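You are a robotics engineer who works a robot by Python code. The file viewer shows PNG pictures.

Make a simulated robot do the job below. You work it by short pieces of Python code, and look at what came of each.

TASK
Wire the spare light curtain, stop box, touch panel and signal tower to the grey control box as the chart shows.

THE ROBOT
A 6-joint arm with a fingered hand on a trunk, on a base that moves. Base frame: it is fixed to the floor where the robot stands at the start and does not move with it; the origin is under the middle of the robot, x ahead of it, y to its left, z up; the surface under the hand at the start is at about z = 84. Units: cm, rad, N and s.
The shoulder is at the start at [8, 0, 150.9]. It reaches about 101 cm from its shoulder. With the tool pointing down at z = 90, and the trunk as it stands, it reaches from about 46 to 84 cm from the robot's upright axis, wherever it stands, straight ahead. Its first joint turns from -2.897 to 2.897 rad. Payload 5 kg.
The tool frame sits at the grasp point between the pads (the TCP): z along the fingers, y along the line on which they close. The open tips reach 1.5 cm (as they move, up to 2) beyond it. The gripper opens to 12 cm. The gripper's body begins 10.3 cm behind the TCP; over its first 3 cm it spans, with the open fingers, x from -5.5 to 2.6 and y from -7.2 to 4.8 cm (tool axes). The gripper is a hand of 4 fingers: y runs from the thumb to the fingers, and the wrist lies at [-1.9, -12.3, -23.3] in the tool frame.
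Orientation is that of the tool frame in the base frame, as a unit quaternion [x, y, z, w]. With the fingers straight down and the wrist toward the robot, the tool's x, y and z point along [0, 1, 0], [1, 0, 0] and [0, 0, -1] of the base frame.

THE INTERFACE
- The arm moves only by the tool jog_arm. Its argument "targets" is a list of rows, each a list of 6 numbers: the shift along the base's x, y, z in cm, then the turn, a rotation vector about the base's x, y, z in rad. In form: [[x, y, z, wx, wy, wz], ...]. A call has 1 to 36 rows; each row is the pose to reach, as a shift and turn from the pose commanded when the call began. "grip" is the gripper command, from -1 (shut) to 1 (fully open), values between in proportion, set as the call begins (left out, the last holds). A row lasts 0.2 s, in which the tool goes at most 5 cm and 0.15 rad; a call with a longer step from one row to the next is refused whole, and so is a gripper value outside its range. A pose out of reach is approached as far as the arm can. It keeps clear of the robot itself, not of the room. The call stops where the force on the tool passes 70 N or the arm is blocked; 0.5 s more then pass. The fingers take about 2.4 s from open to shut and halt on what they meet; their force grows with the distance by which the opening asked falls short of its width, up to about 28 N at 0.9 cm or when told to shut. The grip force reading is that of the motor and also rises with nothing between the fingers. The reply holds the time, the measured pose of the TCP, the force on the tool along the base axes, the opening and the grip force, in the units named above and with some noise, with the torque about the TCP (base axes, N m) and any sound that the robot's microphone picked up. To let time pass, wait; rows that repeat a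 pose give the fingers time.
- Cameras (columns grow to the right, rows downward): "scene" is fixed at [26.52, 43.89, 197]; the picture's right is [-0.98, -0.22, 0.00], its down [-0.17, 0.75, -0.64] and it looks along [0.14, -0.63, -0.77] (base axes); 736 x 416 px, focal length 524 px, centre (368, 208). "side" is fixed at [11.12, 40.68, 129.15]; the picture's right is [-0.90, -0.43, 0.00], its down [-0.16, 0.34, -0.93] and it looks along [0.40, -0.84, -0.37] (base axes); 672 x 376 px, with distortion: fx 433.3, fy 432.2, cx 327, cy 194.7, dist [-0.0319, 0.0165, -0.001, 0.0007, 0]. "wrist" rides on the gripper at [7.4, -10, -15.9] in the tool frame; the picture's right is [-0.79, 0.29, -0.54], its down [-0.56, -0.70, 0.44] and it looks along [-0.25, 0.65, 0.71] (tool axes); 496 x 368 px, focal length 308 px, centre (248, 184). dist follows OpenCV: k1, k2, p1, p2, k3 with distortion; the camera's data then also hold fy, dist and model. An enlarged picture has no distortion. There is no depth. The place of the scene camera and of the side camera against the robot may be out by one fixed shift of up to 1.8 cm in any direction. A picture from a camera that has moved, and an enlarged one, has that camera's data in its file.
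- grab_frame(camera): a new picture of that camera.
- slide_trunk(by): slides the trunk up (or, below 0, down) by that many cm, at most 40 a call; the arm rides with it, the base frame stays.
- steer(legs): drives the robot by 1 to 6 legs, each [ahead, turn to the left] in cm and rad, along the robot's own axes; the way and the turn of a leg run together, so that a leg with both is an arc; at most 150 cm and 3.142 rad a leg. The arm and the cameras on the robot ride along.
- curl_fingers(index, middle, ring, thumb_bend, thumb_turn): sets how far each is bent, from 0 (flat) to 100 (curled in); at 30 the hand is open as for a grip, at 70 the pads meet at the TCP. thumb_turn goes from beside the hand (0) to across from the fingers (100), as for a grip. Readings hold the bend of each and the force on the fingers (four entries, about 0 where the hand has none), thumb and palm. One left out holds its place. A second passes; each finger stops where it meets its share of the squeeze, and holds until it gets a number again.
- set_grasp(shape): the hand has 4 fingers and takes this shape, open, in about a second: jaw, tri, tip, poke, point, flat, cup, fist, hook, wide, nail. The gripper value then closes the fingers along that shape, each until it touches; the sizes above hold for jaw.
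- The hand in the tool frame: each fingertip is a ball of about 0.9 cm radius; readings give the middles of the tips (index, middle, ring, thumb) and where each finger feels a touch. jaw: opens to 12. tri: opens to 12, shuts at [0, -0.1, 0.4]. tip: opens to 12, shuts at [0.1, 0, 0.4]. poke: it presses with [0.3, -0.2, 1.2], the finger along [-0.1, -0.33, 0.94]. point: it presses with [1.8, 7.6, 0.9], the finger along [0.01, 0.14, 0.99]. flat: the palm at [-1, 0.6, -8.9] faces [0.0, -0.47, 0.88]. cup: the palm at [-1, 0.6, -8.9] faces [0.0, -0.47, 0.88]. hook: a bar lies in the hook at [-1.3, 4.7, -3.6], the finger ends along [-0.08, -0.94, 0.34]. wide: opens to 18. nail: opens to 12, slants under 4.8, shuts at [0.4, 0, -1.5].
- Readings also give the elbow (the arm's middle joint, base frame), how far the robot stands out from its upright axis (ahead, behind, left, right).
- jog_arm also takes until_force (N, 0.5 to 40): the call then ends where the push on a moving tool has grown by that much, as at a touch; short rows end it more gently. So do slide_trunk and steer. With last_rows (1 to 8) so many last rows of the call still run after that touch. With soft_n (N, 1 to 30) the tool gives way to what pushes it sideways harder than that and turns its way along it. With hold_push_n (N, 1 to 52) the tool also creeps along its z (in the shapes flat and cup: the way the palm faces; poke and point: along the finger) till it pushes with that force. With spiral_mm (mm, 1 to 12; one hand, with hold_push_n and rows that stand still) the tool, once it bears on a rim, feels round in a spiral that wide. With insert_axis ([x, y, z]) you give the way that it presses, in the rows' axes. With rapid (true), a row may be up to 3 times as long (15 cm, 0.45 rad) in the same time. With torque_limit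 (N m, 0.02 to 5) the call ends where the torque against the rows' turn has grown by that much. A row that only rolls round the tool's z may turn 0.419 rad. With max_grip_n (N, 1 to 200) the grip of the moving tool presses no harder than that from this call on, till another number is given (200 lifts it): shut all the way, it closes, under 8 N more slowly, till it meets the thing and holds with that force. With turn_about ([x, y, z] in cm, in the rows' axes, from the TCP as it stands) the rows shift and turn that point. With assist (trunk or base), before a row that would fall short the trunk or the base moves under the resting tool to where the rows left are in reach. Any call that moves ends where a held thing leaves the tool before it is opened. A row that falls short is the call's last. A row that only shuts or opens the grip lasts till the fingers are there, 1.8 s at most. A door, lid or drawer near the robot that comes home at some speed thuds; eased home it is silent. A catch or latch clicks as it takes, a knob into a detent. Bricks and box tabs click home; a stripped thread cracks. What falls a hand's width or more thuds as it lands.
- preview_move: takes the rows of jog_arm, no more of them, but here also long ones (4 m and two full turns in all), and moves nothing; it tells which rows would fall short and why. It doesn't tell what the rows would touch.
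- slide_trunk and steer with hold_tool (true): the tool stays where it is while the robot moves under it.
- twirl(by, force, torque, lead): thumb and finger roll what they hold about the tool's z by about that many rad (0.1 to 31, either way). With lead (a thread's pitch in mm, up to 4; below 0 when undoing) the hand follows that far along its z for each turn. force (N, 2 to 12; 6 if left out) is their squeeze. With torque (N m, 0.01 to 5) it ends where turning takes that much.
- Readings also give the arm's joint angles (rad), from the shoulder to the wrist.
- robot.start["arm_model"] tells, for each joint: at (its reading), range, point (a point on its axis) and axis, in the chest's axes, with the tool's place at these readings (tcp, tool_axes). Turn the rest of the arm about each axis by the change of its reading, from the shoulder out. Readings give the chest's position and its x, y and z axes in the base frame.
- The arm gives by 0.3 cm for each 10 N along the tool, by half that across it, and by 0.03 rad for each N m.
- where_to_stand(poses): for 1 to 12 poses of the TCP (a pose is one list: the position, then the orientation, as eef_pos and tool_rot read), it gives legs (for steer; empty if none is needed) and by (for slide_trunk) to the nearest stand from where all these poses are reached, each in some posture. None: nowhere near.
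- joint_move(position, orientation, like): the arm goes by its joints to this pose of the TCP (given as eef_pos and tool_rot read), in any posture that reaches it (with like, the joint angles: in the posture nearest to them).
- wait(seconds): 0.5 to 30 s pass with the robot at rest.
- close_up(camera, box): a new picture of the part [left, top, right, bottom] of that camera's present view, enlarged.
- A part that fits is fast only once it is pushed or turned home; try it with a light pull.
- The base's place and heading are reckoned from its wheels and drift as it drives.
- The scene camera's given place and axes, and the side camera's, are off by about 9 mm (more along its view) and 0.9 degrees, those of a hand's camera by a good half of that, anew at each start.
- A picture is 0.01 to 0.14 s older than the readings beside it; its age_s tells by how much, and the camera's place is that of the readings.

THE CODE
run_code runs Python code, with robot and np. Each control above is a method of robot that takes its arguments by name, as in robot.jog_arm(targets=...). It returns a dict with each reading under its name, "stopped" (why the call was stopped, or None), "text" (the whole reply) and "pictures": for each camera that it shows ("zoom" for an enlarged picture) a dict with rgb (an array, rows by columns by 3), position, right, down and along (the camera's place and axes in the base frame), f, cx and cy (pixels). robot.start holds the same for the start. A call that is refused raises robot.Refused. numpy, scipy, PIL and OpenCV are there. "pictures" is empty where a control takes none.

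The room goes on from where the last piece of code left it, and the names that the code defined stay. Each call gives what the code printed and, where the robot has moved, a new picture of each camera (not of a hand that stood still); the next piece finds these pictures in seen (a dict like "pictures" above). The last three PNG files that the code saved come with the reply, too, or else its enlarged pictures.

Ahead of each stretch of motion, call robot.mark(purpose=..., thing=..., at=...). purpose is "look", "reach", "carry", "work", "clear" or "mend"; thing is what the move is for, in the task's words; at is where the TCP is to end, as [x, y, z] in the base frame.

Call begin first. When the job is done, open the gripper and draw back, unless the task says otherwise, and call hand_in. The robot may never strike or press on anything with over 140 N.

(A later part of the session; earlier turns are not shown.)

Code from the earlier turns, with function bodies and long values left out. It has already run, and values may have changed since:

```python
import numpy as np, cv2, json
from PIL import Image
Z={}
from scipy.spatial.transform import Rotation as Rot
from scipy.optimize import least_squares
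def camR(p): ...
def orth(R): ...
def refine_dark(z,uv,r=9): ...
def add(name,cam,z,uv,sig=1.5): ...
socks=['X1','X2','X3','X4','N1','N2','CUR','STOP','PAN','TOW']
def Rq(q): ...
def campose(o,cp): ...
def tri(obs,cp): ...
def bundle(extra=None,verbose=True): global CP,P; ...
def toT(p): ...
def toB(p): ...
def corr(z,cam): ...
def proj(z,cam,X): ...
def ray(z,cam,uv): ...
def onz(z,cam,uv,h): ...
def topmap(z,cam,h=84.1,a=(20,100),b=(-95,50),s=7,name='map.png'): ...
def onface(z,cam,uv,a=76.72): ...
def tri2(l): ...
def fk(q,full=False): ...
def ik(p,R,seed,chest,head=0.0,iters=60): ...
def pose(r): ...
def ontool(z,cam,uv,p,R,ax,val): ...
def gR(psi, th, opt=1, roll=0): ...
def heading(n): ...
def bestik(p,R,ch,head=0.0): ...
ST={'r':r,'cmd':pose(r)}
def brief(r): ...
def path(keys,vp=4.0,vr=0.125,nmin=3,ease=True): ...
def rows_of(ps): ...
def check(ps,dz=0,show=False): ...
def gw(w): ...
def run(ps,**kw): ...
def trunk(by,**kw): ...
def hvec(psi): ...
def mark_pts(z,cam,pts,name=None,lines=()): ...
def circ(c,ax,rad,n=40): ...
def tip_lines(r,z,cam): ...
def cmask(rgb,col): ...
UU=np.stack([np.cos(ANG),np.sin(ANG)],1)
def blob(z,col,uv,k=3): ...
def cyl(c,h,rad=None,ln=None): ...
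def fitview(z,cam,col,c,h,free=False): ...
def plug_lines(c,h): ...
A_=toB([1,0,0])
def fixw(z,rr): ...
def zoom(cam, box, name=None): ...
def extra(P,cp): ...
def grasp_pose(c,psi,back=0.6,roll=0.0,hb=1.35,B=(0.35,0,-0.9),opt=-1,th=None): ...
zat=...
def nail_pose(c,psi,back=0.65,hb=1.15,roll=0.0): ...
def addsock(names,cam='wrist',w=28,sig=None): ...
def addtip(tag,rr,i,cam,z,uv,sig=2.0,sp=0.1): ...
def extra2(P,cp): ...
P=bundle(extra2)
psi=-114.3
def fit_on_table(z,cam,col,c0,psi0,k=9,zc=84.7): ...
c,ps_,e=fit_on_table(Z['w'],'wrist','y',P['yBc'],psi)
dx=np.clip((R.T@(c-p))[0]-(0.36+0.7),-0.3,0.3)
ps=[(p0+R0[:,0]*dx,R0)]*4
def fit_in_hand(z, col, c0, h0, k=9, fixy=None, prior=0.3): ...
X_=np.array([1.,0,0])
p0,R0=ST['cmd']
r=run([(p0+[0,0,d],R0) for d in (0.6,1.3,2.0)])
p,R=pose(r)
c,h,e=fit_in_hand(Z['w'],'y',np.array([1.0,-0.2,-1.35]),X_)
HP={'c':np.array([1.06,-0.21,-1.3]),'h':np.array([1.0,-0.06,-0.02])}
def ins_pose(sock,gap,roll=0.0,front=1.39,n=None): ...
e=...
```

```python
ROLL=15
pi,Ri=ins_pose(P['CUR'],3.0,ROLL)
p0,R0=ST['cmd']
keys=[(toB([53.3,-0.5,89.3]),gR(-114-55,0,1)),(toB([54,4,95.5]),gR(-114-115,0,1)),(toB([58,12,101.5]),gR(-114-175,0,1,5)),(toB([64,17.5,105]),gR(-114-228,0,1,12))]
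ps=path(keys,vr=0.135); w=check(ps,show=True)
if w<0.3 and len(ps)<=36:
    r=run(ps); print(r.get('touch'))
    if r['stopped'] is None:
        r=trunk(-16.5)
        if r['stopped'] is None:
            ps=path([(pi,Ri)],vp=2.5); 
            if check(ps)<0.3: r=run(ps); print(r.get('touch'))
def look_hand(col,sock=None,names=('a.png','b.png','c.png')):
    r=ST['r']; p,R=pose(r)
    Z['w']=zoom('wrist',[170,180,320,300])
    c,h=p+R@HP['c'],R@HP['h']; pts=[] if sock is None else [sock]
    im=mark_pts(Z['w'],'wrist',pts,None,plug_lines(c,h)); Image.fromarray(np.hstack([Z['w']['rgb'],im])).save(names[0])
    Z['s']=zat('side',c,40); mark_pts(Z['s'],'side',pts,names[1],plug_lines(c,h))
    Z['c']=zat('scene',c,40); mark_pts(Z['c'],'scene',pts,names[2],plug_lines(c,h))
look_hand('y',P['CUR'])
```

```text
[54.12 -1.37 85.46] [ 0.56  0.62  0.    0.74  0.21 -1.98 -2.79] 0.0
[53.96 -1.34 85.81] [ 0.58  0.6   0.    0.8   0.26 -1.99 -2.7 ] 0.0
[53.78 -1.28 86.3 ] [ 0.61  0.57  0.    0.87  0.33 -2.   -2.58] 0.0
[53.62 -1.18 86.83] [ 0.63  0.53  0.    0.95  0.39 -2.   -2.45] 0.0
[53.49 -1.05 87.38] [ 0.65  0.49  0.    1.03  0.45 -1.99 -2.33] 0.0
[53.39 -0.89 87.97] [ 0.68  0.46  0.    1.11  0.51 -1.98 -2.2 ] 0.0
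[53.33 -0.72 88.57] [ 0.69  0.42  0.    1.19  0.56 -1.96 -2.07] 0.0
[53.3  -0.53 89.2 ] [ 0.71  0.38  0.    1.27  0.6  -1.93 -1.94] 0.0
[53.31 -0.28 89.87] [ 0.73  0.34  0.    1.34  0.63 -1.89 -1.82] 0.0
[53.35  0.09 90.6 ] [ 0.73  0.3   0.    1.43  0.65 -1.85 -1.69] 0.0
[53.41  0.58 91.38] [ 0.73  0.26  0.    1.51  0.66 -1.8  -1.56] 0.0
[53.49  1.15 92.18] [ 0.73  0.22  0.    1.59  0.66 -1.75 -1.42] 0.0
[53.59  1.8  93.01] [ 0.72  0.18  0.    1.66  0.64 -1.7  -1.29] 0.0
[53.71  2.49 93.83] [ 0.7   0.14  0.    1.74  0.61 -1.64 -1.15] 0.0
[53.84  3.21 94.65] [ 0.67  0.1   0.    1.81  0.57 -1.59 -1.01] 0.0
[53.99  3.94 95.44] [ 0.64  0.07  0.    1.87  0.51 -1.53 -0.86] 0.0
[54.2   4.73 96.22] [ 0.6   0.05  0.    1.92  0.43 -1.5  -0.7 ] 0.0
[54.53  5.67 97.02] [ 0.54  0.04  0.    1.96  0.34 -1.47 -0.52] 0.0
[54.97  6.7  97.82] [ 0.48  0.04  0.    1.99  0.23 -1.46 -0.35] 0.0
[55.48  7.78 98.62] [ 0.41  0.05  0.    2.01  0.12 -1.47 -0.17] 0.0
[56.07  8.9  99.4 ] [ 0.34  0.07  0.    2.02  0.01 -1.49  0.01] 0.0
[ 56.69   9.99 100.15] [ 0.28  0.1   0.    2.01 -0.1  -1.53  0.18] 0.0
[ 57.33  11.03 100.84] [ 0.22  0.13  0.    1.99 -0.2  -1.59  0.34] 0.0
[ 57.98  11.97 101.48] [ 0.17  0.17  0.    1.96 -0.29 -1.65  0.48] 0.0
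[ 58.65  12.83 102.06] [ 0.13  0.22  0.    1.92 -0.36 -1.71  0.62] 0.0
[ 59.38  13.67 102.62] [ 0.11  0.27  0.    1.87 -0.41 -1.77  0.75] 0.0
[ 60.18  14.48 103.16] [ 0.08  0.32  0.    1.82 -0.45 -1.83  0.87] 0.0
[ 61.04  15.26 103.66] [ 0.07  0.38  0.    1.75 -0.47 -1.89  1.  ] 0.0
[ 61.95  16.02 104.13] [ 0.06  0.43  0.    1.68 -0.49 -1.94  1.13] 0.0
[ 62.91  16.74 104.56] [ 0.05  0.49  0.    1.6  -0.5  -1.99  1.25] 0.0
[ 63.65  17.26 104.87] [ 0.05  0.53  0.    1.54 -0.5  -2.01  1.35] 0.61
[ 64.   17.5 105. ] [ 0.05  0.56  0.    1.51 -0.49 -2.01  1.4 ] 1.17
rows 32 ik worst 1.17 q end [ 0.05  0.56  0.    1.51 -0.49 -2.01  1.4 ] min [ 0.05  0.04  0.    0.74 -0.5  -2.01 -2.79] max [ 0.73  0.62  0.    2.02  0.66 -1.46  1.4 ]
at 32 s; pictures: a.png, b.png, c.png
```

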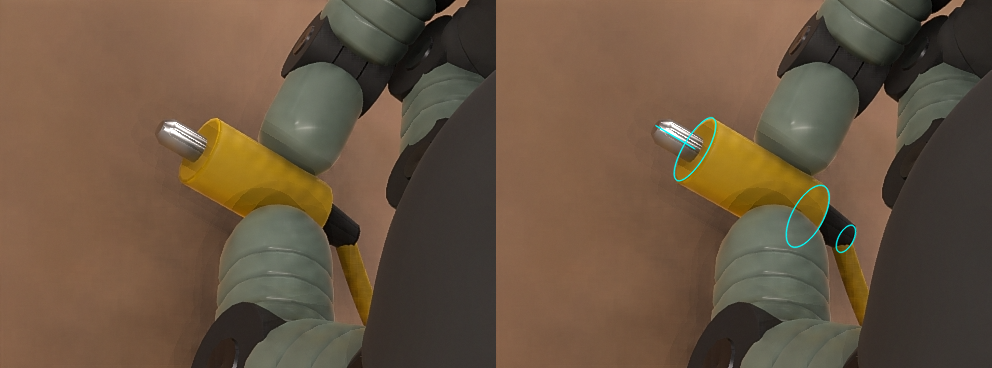

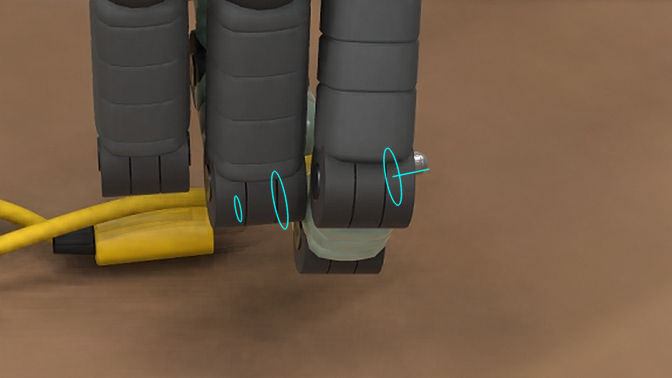

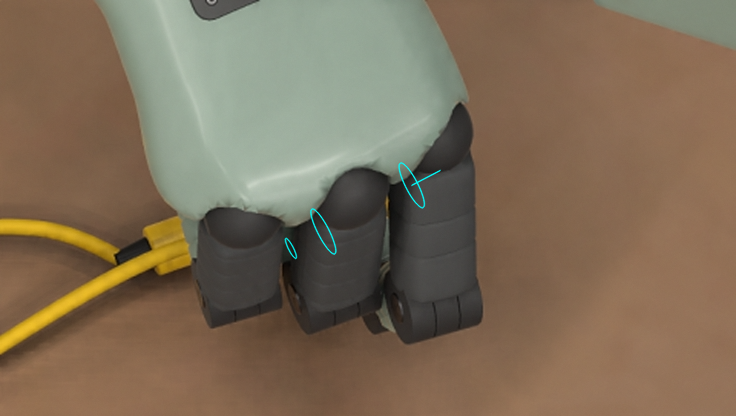

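```python
p,R=pose(ST['r'])
X,e=tri2([(Z['w'],'wrist',(158,128)),(Z['s'],'side',(427,160))]); print('pin tip in tool',R.T@(X-p),e,'model',HP['c']+2.34*HP['h'])
keys=[(toB([53.3,-0.5,89.3]),gR(-114-55,0,1)),(toB([54,4,95.5]),gR(-114-115,0,1)),(toB([59,12,101]),gR(-114-175,0,1,5)),(toB([67,18.5,104]),gR(-114-228,2,1,14))]
ps=path(keys,vr=0.135); w=check(ps)
if w<0.3 and len(ps)<=36:
    r=run(ps); print(r.get('touch'))
    if r['stopped'] is None:
        r=trunk(-15.5)
        if r['stopped'] is None:
            ps=path([(pi,Ri)],vp=2.0); 
            if check(ps)<0.3: r=run(ps); print(r.get('touch'))
look_hand('y',P['CUR'])
```

```text
pin tip in tool [ 3.38 -0.52 -1.49] [1.5, 1.2] model [ 3.4  -0.35 -1.35]
rows 32 ik worst 0.0 q end [ 0.06  0.6   0.    1.39 -0.43 -1.95  1.46] min [ 0.06  0.04  0.    0.74 -0.45 -2.   -2.79] max [ 0.73  0.62  0.    2.    0.66 -1.46  1.46]
t 38.5 stop None | T [ 67.03  18.31 104.02] F(T) [ 0.02 -0.54 -0.5 ] M(T) [ 0.04 -0.01  0.  ] w 0.97 gf 4.9
   tips [0.62, 1.19, -1.48] [0.3, -1.61, -1.67] ff [2.9, 0.1, 0.1, 0.0, 2.9, 0.1] q [0.066, 0.602, 0.0, 1.395, -0.438, -1.951, 1.452] chest z 150.3 sound None
[[0.45, 0.58, -1.31], None, None, [0.4, -0.84, -1.44]]
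t 40.9 stop None | T [67.03 18.26 88.55] F(T) [-0.13  0.05 -0.7 ] M(T) [-0.02  0.04 -0.02] w 0.97 gf 4.6
   tips [0.62, 1.19, -1.48] [0.3, -1.61, -1.67] ff [2.9, 0.0, 0.0, 0.0, 3.0, 0.0] q [0.068, 0.599, 0.0, 1.393, -0.436, -1.944, 1.452] chest z 135.08 sound None
rows 5 ik worst 0.0 q end [ 0.08  0.84  0.    0.9  -0.36 -1.9   1.87] min [ 0.07  0.62  0.    0.9  -0.43 -1.95  1.5 ] max [ 0.08  0.84  0.    1.35 -0.36 -1.9   1.87]
t 42.2 stop None | T [70.85 20.05 86.77] F(T) [0.24 0.44 0.  ] M(T) [-0.01  0.03  0.04] w 0.97 gf 4.9
   tips [0.62, 1.19, -1.48] [0.3, -1.61, -1.67] ff [2.9, 0.0, 0.1, 0.1, 2.9, 0.0] q [0.073, 0.829, 0.0, 0.918, -0.361, -1.911, 1.873] chest z 135.07 sound None
[[0.52, 0.54, -1.3], None, None, [0.43, -0.79, -1.38]]
at 42 s; pictures: scene, wrist, side, a.png, b.png, c.png
```

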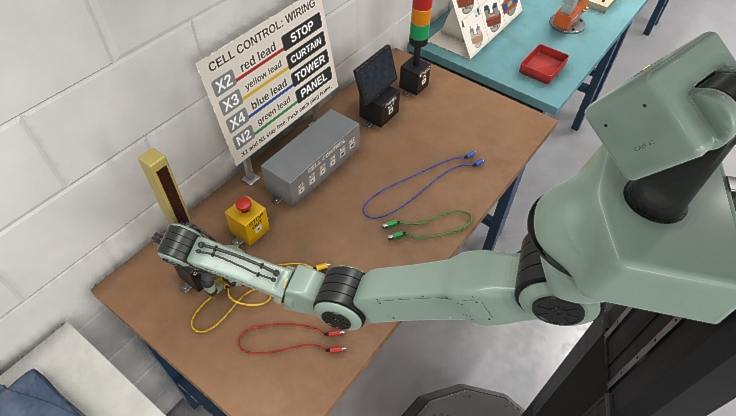

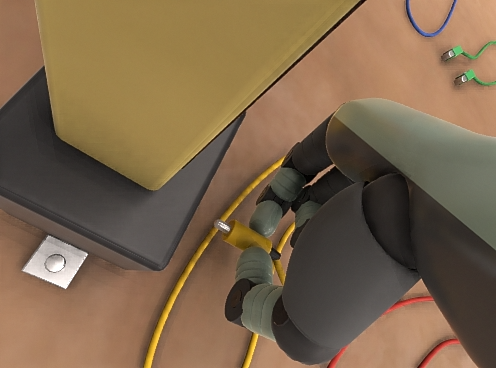

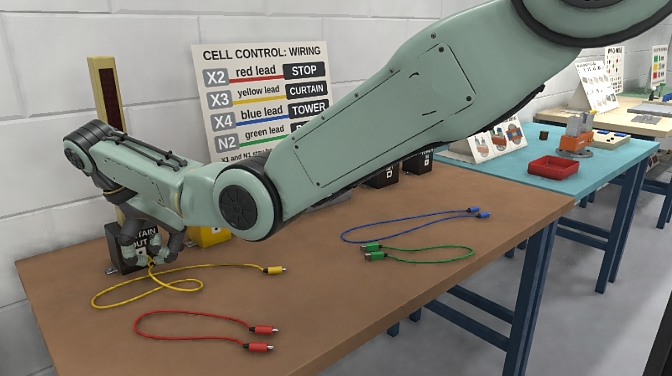

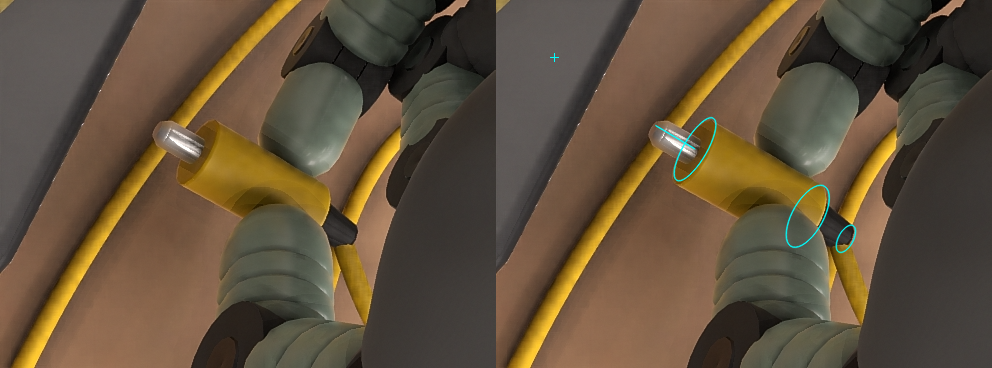

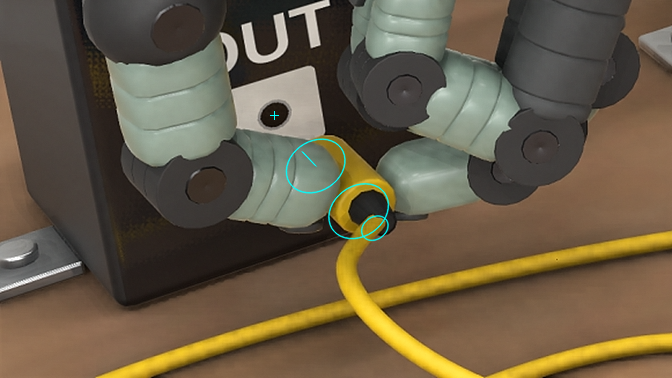

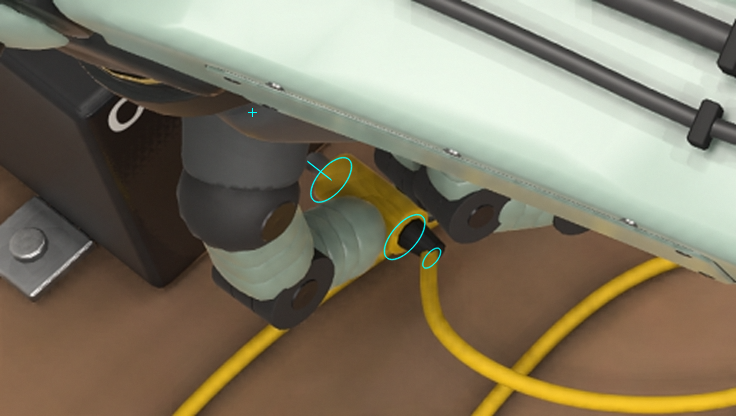

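```python
r=ST['r']; p,R=pose(r)
Z['w_scr']=zoom('wrist',[10,215,130,305],'a.png')
Z['s_scr']=zoom('side',[95,255,135,280]); Z['c_scr']=zoom('scene',[170,278,205,298])
Image.fromarray(np.vstack([Z['s_scr']['rgb'],Z['c_scr']['rgb'][:,:672]])).save('b.png')
c=p+R@HP['c']
Z['s2']=zat('side',c,20); Z['c2']=zat('scene',c,20)
Image.fromarray(np.vstack([Z['s2']['rgb'],Z['c2']['rgb'][:,:672]])).save('c.png')
```

```text
at 42 s; pictures: a.png, b.png, c.png
```

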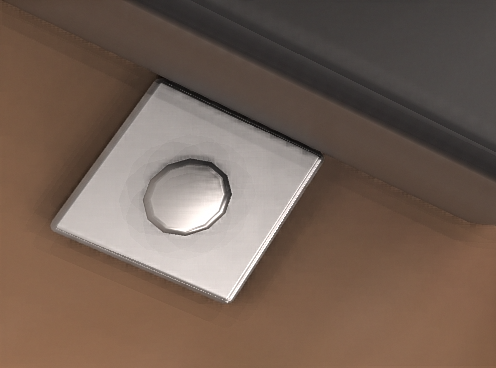

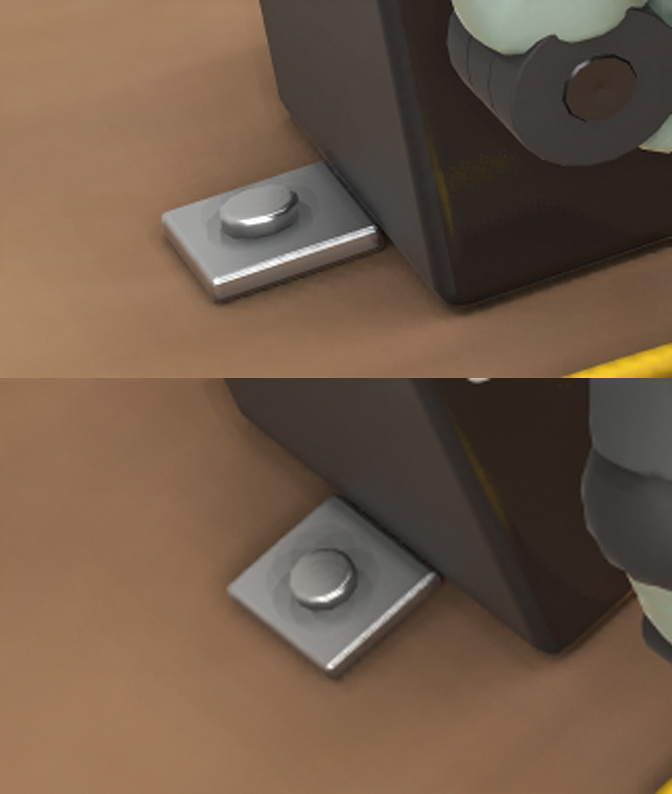

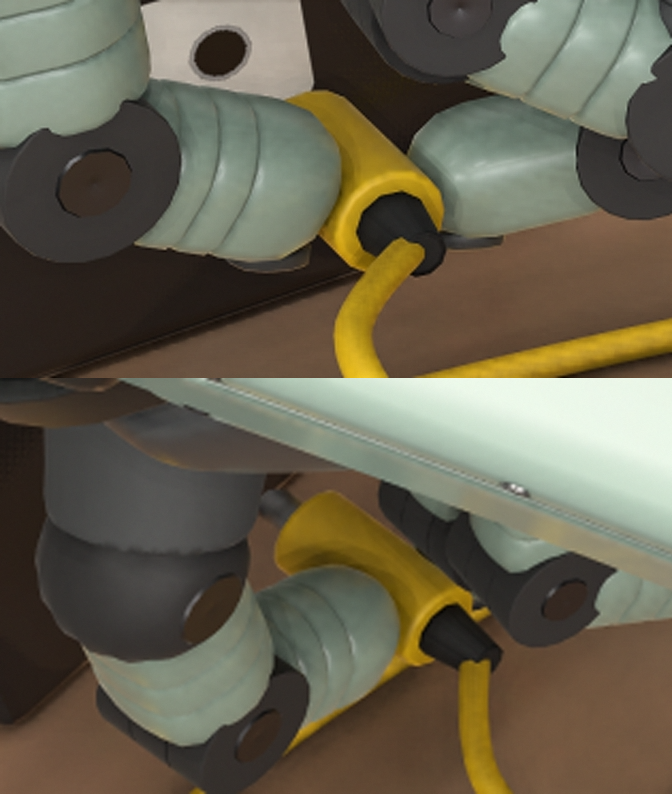

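```python
for n,(uw,us,uc) in dict(scr=((185,200),(259,203),(322,197)),brF=((229,299),(216,282),(332,290)),brR=((55,229),(165,214),(230,212))).items():
    add(n,'wrist',Z['w_scr'],uw,2.5); add(n,'side',Z['s_scr'],us,3); add(n,'scene',Z['c_scr'],uc,3)
add('h1r','side',Z['s2'],(389,222),3); add('h1r','scene',Z['c2'],(443,252),3)
add('h1b','side',Z['s2'],(418,251),3); add('h1b','scene',Z['c2'],(482,281),3); add('h1b','wrist',Z['w'],(350,236),4)
add('h1f','scene',Z['c2'],(312,154),4); add('h1f','wrist',Z['w'],(197,152),2)
add('h1t','scene',Z['c2'],(262,119),5); add('h1t','wrist',Z['w'],(156,129),2)
def extra3(P,cp):
    d=P['h1f']-P['h1r']; u=d/np.linalg.norm(d)
    return np.r_[extra2(P,cp),(np.linalg.norm(d)-2.78)/0.05,np.cross(P['h1t']-P['h1r'],u)/0.02,np.cross(P['h1b']-P['h1r'],u)/0.02]
P=bundle(extra3)
for n in socks+['h1t','h1f','h1r','h1b','brF','brR']: print(n,toT(P[n]))
hh=(P['h1t']-P['h1b']); print(np.linalg.norm(hh)); hh/=np.linalg.norm(hh); print('axis T',toT(hh),'tool',R.T@hh,'centre tool',R.T@((P['h1f']+P['h1r'])/2-p),'tip tool',R.T@(P['h1t']-p))
```

```text
scene [ 0.25 -0.15 -1.09] [-1.01  0.08 -1.22]
side [-0.17 -1.09 -0.91] [0.68 0.3  0.21]
wrist [-0.08 -0.17 -0.16] [ 0.19  0.11 -0.14]
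cost 32.56824296869259 127
X1 [ 76.67 -13.96  88.1 ]
X2 [ 76.68 -18.46  88.1 ]
X3 [ 76.7  -22.96  88.1 ]
X4 [ 76.7  -27.46  88.1 ]
N1 [ 76.7  -31.97  88.1 ]
N2 [ 76.72 -36.48  88.1 ]
CUR [76.56 19.83 88.1 ]
STOP [76.61  2.82 88.09]
PAN [ 76.79 -56.26  88.1 ]
TOW [ 76.85 -75.31  88.1 ]
h1t [74.3  19.91 88.13]
h1f [73.33 19.89 88.14]
h1r [70.53 19.82 88.16]
h1b [69.63 19.8  88.16]
brF [79.17 26.21 84.45]
brR [81.39 26.26 84.52]
4.668444227617249
axis T [ 1.    0.02 -0.01] tool [ 1.   -0.09 -0.  ] centre tool [ 1.04 -0.23 -1.4 ] tip tool [ 3.41 -0.44 -1.41]
at 42 s; pictures: none, as the robot has not moved
```

```python
HP={'c':R.T@((P['h1f']+P['h1r'])/2-p),'h':R.T@hh}
def tipT():
    p,R=pose(ST['r']); return toT(p+R@(HP['c']+2.36*HP['h']))
robot.mark(purpose='work',thing='yellow lead',at=ins_pose(P['CUR'],0,ROLL)[0].tolist())
ps=[ins_pose(P['CUR'],g,ROLL) for g in (2.7,2.2,1.7,1.3,1.1,0.95,0.8,0.65,0.5,0.35,0.2,0.1,0.0,-0.1)]
r=run(ps,until_force=3.5,max_grip_n=8); print(r['text']); print('tip',tipT(),'socket',toT(P['CUR']))
look_hand('y',P['CUR'])
```

```text
t 44.9 stop stopped in row 11: the force on the tool changed by as much as was asked; the commanded pose now lies on the row's line, as far along as the tool got | T [73.45 20.12 86.71] F(T) [-0.28 -0.35  0.1 ] M(T) [-0.01 -0.02  0.01] w 0.78 gf 8.0
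   tips [0.53, 1.12, -1.54] [0.36, -1.52, -1.64] ff [5.9, 0.0, 0.0, 0.0, 5.8, 0.1] q [0.084, 0.934, 0.0, 0.703, -0.349, -1.806, 1.936] chest z 135.08 sound None
time: 44.9
eef_pos: [75.28, -11.5, 86.71]
tool_rot: [0.96, -0.249, 0.022, -0.129]
force: [-0.4, -0.2, 0.1]
moment: [-0.02, -0.01, 0.01]
gripper_width: 0.78
grasp_force: 8.0
shape: nail
bend: [74.0, 100.0, 100.0, 48.0, 100.0]
finger forces: [5.9, 0.0, 0.0, 0.0, 5.8, 0.1]
fingertips: [[0.53, 1.12, -1.54], [-1.16, -0.25, -6.95], [-3.27, -0.53, -7.78], [0.36, -1.52, -1.64]]
touch: [[0.34, 0.48, -1.21], -, -, [0.53, -0.74, -1.44]]
joint angles: [0.084, 0.934, 0.0, 0.703, -0.349, -1.806, 1.936]
elbow: [42.74, -2.76, 114.06]
joints allow a turn about the tool's z of: [0.175, -3.316]
trunk travel left (down, up): [-63.1, 20.9]
robot x, y, heading: [0.18, 0.12, 0.0]
stands out: [87.4, 29.6, 33.8, 33.8]
chest position: [-0.08, -0.01, 135.08]
chest axes: [[1.0, 0.0, 0.0001], [0.0, 1.0, -0.0001], [-0.0001, 0.0001, 1.0]]
stopped in row 11: the force on the tool changed by as much as was asked; the commanded pose now lies on the row's line, as far along as the tool got
tip [76.86 19.89 88.11] socket [76.56 19.83 88.1 ]
at 45 s; pictures: scene, wrist, side, a.png, b.png, c.png
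```

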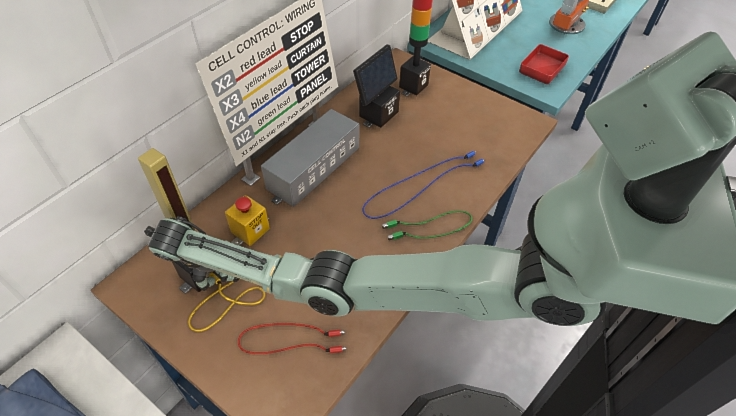

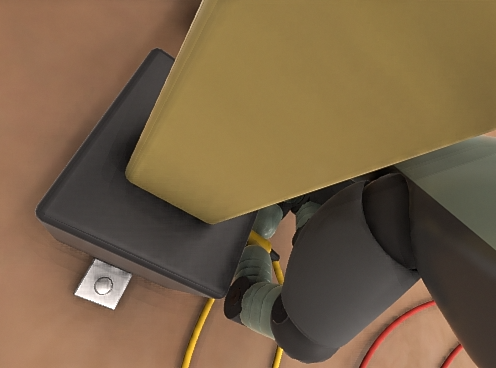

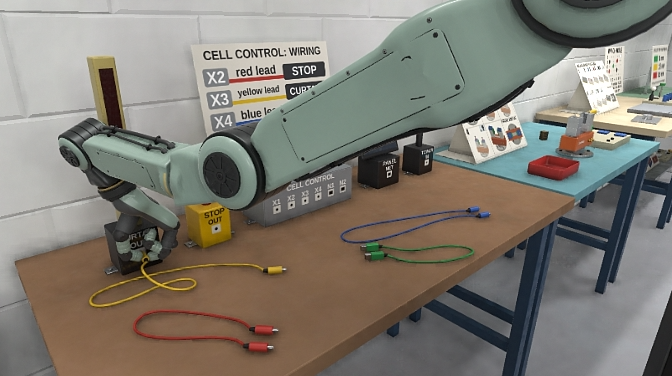

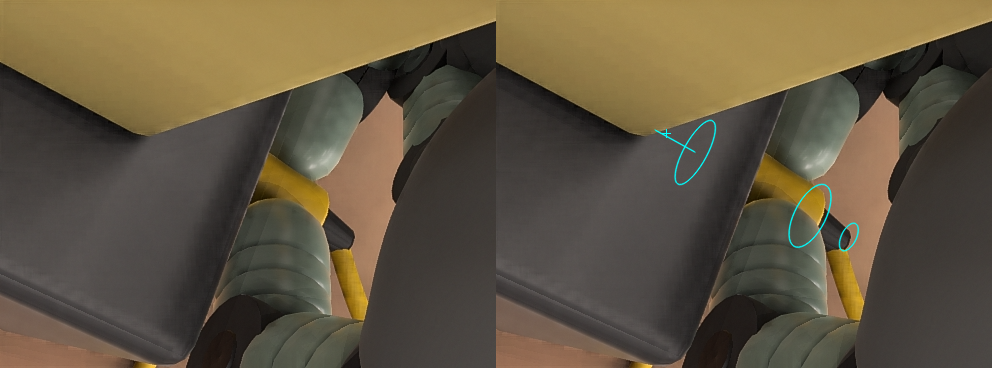

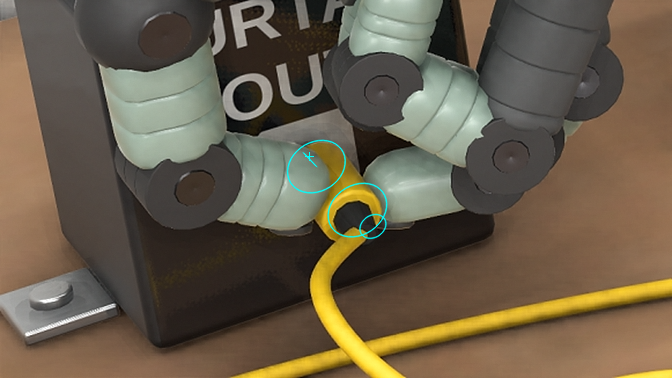

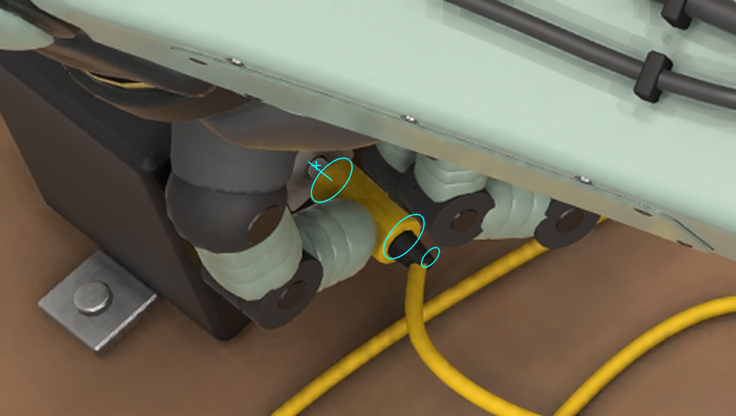

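```python
r=ST['r']; p,R=pose(r); c=p+R@HP['c']
Z['s2']=zat('side',c,20); Z['c2']=zat('scene',c,20)
ax=[np.array([P['CUR'],P['CUR']-5*A_])]
Image.fromarray(np.vstack([mark_pts(Z['s2'],'side',[P['CUR']],None,ax),mark_pts(Z['c2'],'scene',[P['CUR']],None,ax)[:,:672]])).save('c.png')
Z['w']=zoom('wrist',[225,205,308,290],'a.png')
```

```text
at 45 s; pictures: c.png, a.png
```

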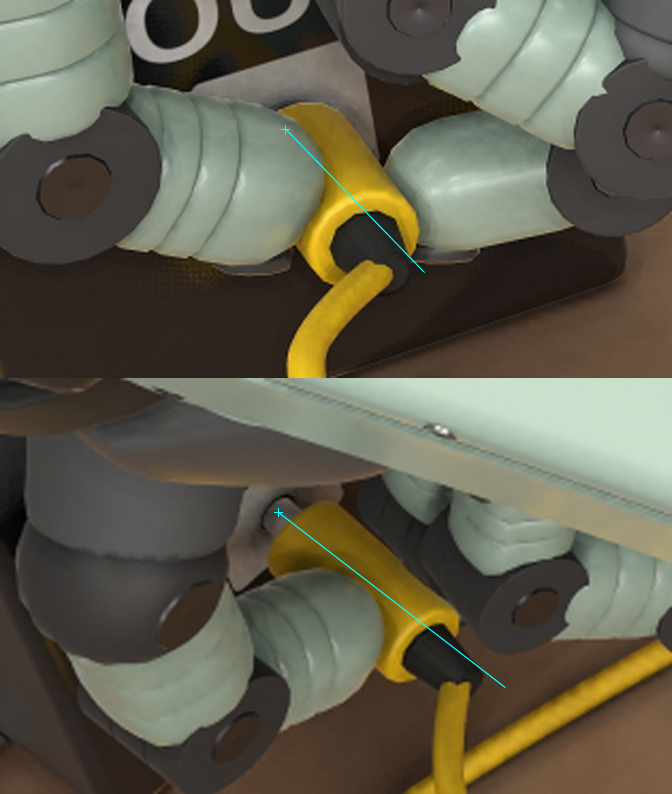

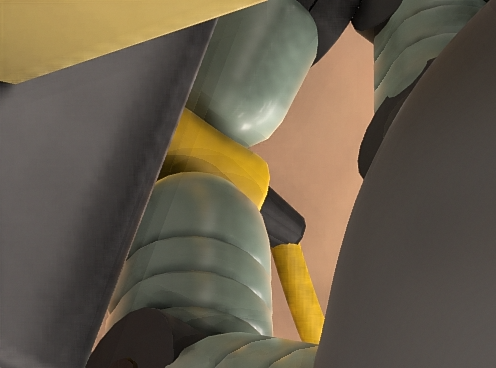

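```python
Xr,e=tri2([(Z['s2'],'side',(362,241)),(Z['c2'],'scene',(424,263))]); print(toT(Xr-P['CUR']),e,R.T@(Xr-p))
Xb,e=tri2([(Z['s2'],'side',(385,273)),(Z['c2'],'scene',(460,301)),(Z['w'],'wrist',(292,234))]); print(toT(Xb-P['CUR']),e,R.T@(Xb-p))
Xf,e=tri2([(Z['c2'],'scene',(307,160)),(Z['s2'],'side',(300,152))]); print(toT(Xf-P['CUR']),e)
```

```text
[-3.33  0.18 -0.18] [3.0, 2.5] [-0.23 -0.19 -1.2 ]
[-4.35  0.27 -0.12] [4.8, 3.7, 4.0] [-1.26 -0.2  -1.23]
[-0.66  0.04 -0.05] [0.8, 1.0]
at 45 s; pictures: none, as the robot has not moved
```

```python
p0,R0=pose(ST['r']); ST['cmd']=(p0,R0)
ps=[(p0+toB([d,-0.15*min(1,(i+1)/2),0.12*min(1,(i+1)/2)]),R0) for i,d in enumerate(np.arange(0.08,1.15,0.1))]
r=run(ps,until_force=11,max_grip_n=12); print(r['text']); print('tip',tipT(),'socket',toT(P['CUR']))
def look_sock(s,name='c.png',w=20):
    c=P[s]-2*A_; Z['s2']=zat('side',c,w); Z['c2']=zat('scene',c,w)
    ax=[np.array([P[s],P[s]-2.78*A_]),circ(P[s],A_,0.68),circ(P[s]-2.78*A_,A_,0.68)]
    a=np.vstack([Z['s2']['rgb'],Z['c2']['rgb'][:,:672]]); b=np.vstack([mark_pts(Z['s2'],'side',[],None,ax),mark_pts(Z['c2'],'scene',[],None,ax)[:,:672]])
    Image.fromarray(np.hstack([a,b])).save(name)
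look_sock('CUR')
```

```text
t 47.7 stop None | T [74.3  19.99 86.9 ] F(T) [-10.12  -0.13   1.5 ] M(T) [ 0.01 -0.12  0.  ] w 0.6 gf 12.3
   tips [0.48, 1.11, -1.38] [0.14, -1.48, -1.71] ff [11.6, 0.0, 0.0, 0.0, 11.3, 0.0] q [0.089, 0.974, 0.0, 0.625, -0.347, -1.77, 1.944] chest z 135.27 sound None
time: 47.7
eef_pos: [76.0, -11.97, 86.9]
tool_rot: [0.959, -0.25, 0.022, -0.129]
force: [-9.3, 4.0, 1.5]
moment: [-0.04, -0.11, 0.0]
gripper_width: 0.6
grasp_force: 12.3
shape: nail
bend: [74.0, 100.0, 100.0, 48.0, 100.0]
finger forces: [11.6, 0.0, 0.0, 0.0, 11.3, 0.0]
fingertips: [[0.48, 1.11, -1.38], [-1.16, -0.25, -6.95], [-3.27, -0.53, -7.78], [0.14, -1.48, -1.71]]
touch: [[0.17, 0.42, -1.03], -, -, [0.17, -0.76, -1.38]]
joint angles: [0.089, 0.974, 0.0, 0.625, -0.347, -1.77, 1.944]
elbow: [43.79, -3.17, 115.57]
joints allow a turn about the tool's z of: [0.0, -3.142]
trunk travel left (down, up): [-63.1, 20.9]
robot x, y, heading: [0.18, 0.12, 0.0]
stands out: [87.9, 29.6, 33.8, 33.8]
chest position: [-0.01, -0.03, 135.27]
chest axes: [[1.0, 0.0001, 0.001], [-0.0001, 1.0, -0.0005], [-0.001, 0.0005, 1.0]]
tip [77.71 19.74 88.3 ] socket [76.56 19.83 88.1 ]
at 48 s; pictures: scene, wrist, side, c.png
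```

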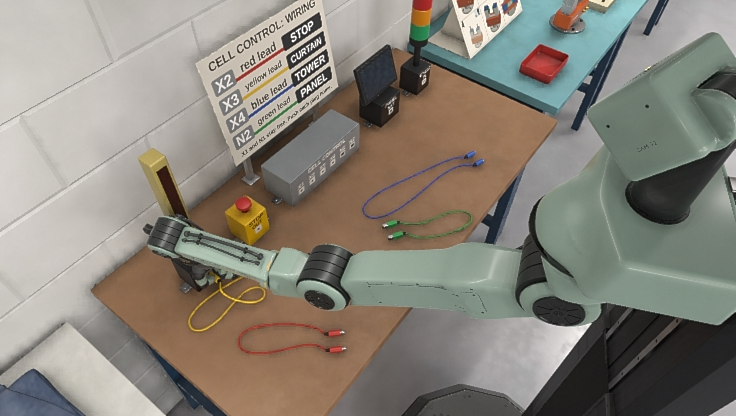

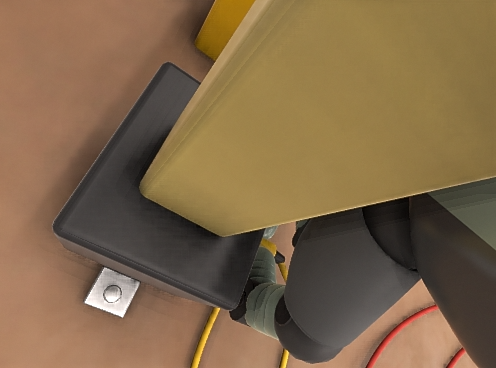

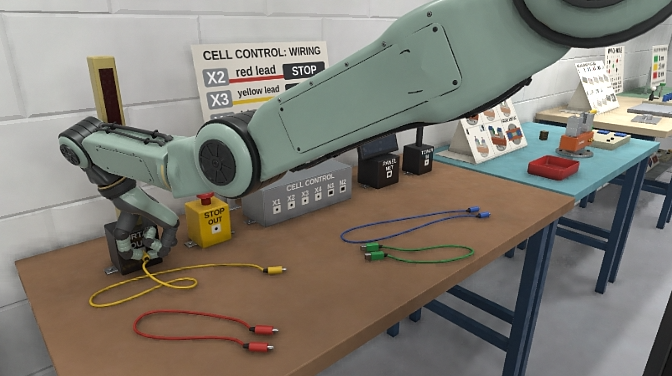

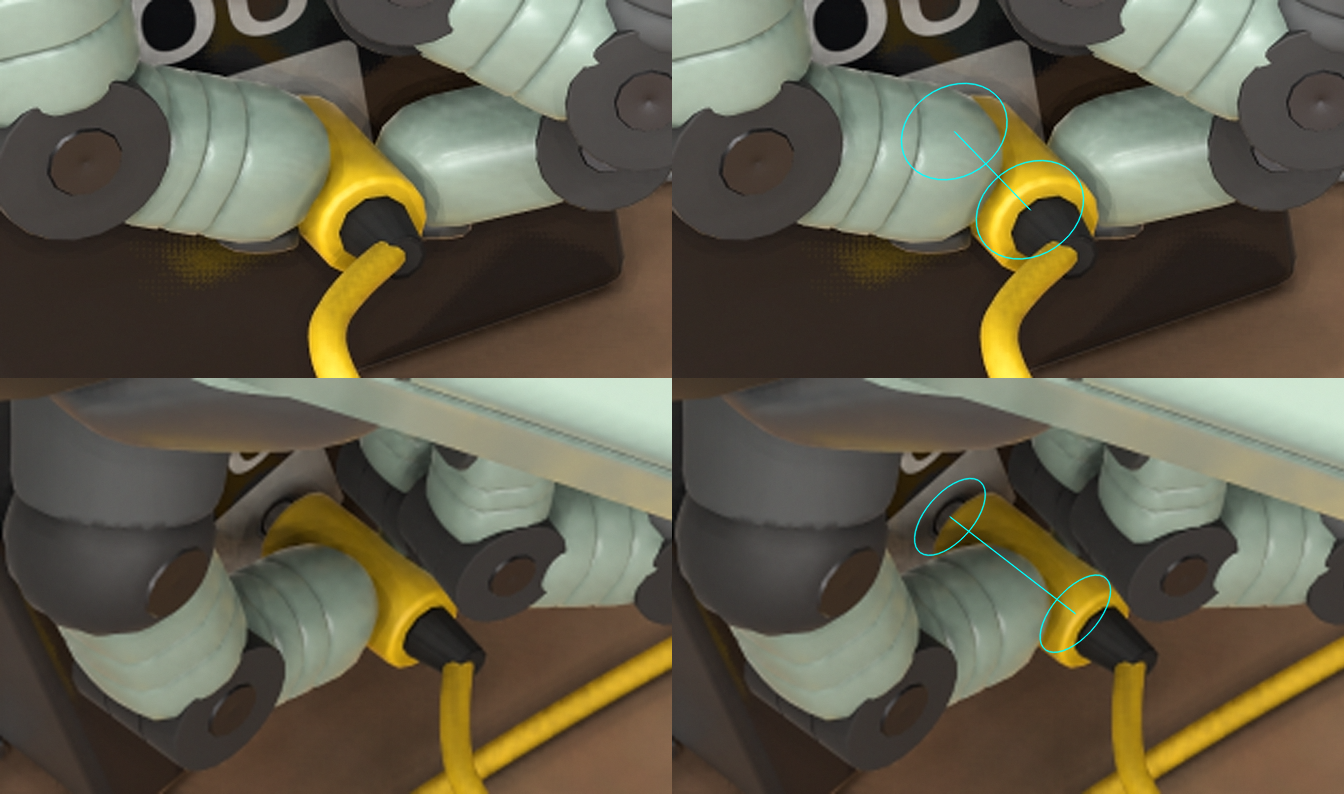

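```python
p0,R0=ST['cmd']
ps=[(p0+toB([d,0,0.05]),R0) for d in (0.0,0.0,0.1,0.2,0.3,0.4,0.5,0.6)]
r=run(ps,until_force=11,max_grip_n=22); print(r['text']); print('tip',tipT(),'socket',toT(P['CUR']))
look_sock('CUR')
```

```text
t 49.6 stop None | T [74.54 19.93 86.88] F(T) [-15.82  -0.37   2.3 ] M(T) [-0.01 -0.2  -0.1 ] w 0.53 gf 22.0
   tips [0.68, 1.05, -1.4] [0.25, -1.42, -1.71] ff [20.7, 0.0, 0.0, 0.0, 20.5, 0.1] q [0.091, 1.012, 0.0, 0.543, -0.344, -1.731, 1.958] chest z 135.16 sound None
time: 49.6
eef_pos: [76.2, -12.12, 86.88]
tool_rot: [0.959, -0.252, 0.02, -0.129]
force: [-14.6, 6.1, 2.3]
moment: [-0.09, -0.18, -0.1]
gripper_width: 0.53
grasp_force: 22.0
shape: nail
bend: [75.0, 100.0, 100.0, 48.0, 100.0]
finger forces: [20.7, 0.0, 0.0, 0.0, 20.5, 0.1]
fingertips: [[0.68, 1.05, -1.4], [-1.16, -0.25, -6.95], [-3.27, -0.53, -7.78], [0.25, -1.42, -1.71]]
touch: [[0.54, 0.45, -1.06], -, -, [0.35, -0.65, -1.34]]
joint angles: [0.091, 1.012, 0.0, 0.543, -0.344, -1.731, 1.958]
elbow: [44.43, -2.95, 116.82]
joints allow a turn about the tool's z of: [0.0, -3.142]
trunk travel left (down, up): [-63.1, 20.9]
robot x, y, heading: [0.17, 0.12, 0.0]
stands out: [88.4, 29.6, 33.8, 33.8]
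chest position: [-0.25, 0.13, 135.16]
chest axes: [[1.0, 0.0001, 0.0019], [-0.0001, 1.0, -0.0007], [-0.0019, 0.0007, 1.0]]
heard: snap
tip [77.96 19.68 88.26] socket [76.56 19.83 88.1 ]
at 50 s; pictures: scene, wrist, side, c.png
```

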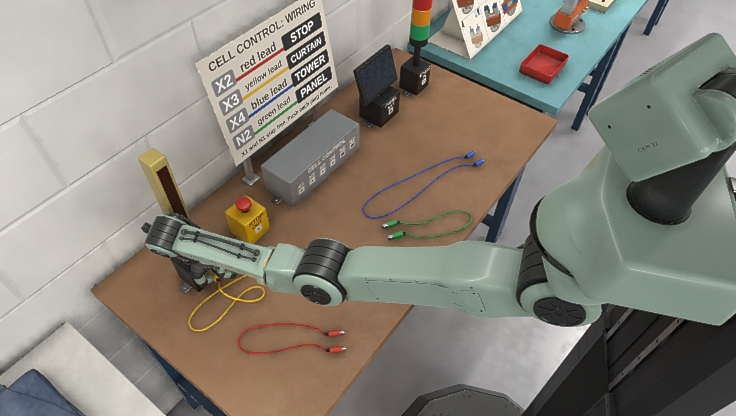

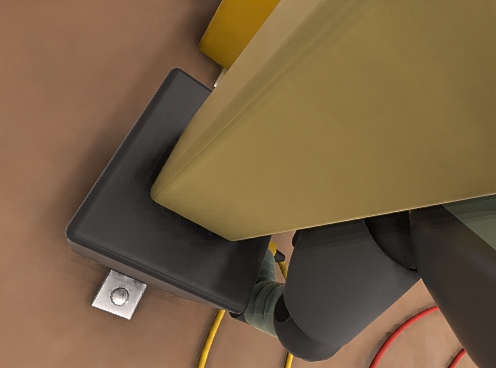

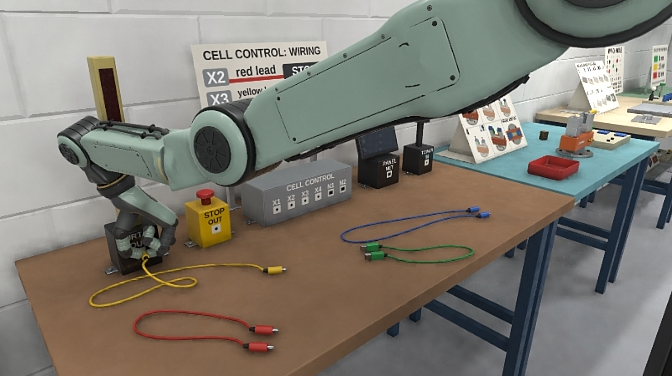

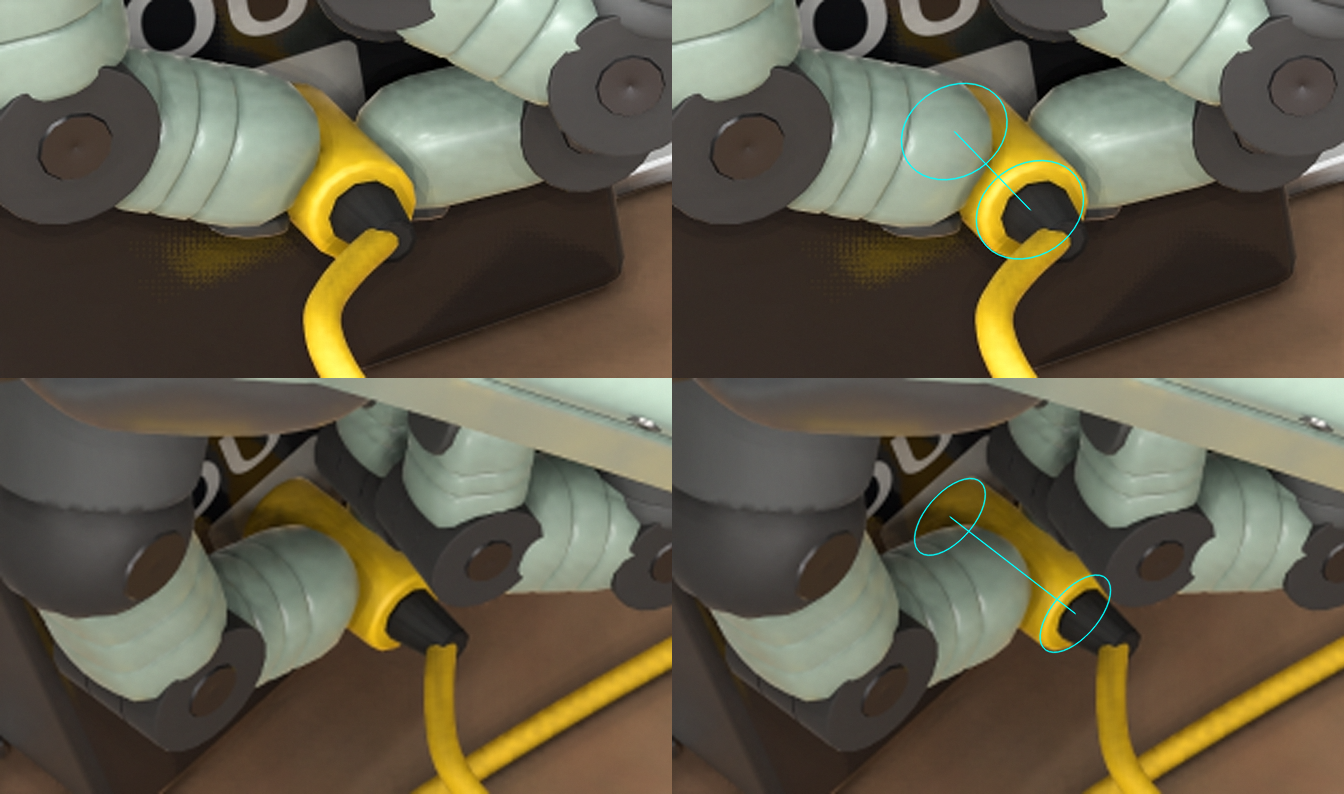

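```python
print([k for k in r.keys()])
p0,R0=ST['cmd']
ps=[(p0+toB([-d,0,0]),R0) for d in (0.3,0.6,0.8,0.9,0.9)]
r=run(ps,max_grip_n=12); print(toT(r['mean force']) if 'mean force' in r else None, r.get('heard'))
look_sock('CUR')
```

```text
['stopped', 'text', 'time', 'eef_pos', 'tool_rot', 'force', 'moment', 'gripper_width', 'grasp_force', 'shape', 'bend', 'finger forces', 'fingertips', 'touch', 'joint angles', 'elbow', "joints allow a turn about the tool's z of", 'trunk travel left (down, up)', 'robot x, y, heading', 'stands out', 'chest position', 'chest axes', 'heard', 'pictures']
t 50.9 stop None | T [74.36 19.95 86.89] F(T) [1.7  2.07 1.7 ] M(T) [ 0.02 -0.01  0.09] w 0.62 gf 12.3
   tips [0.57, 1.07, -1.37] [0.38, -1.45, -1.65] ff [11.9, 0.0, 0.1, 0.0, 14.4, 0.0] q [0.091, 0.972, 0.0, 0.634, -0.347, -1.772, 1.939] chest z 135.13 sound None
None None
at 51 s; pictures: scene, wrist, side, c.png
```

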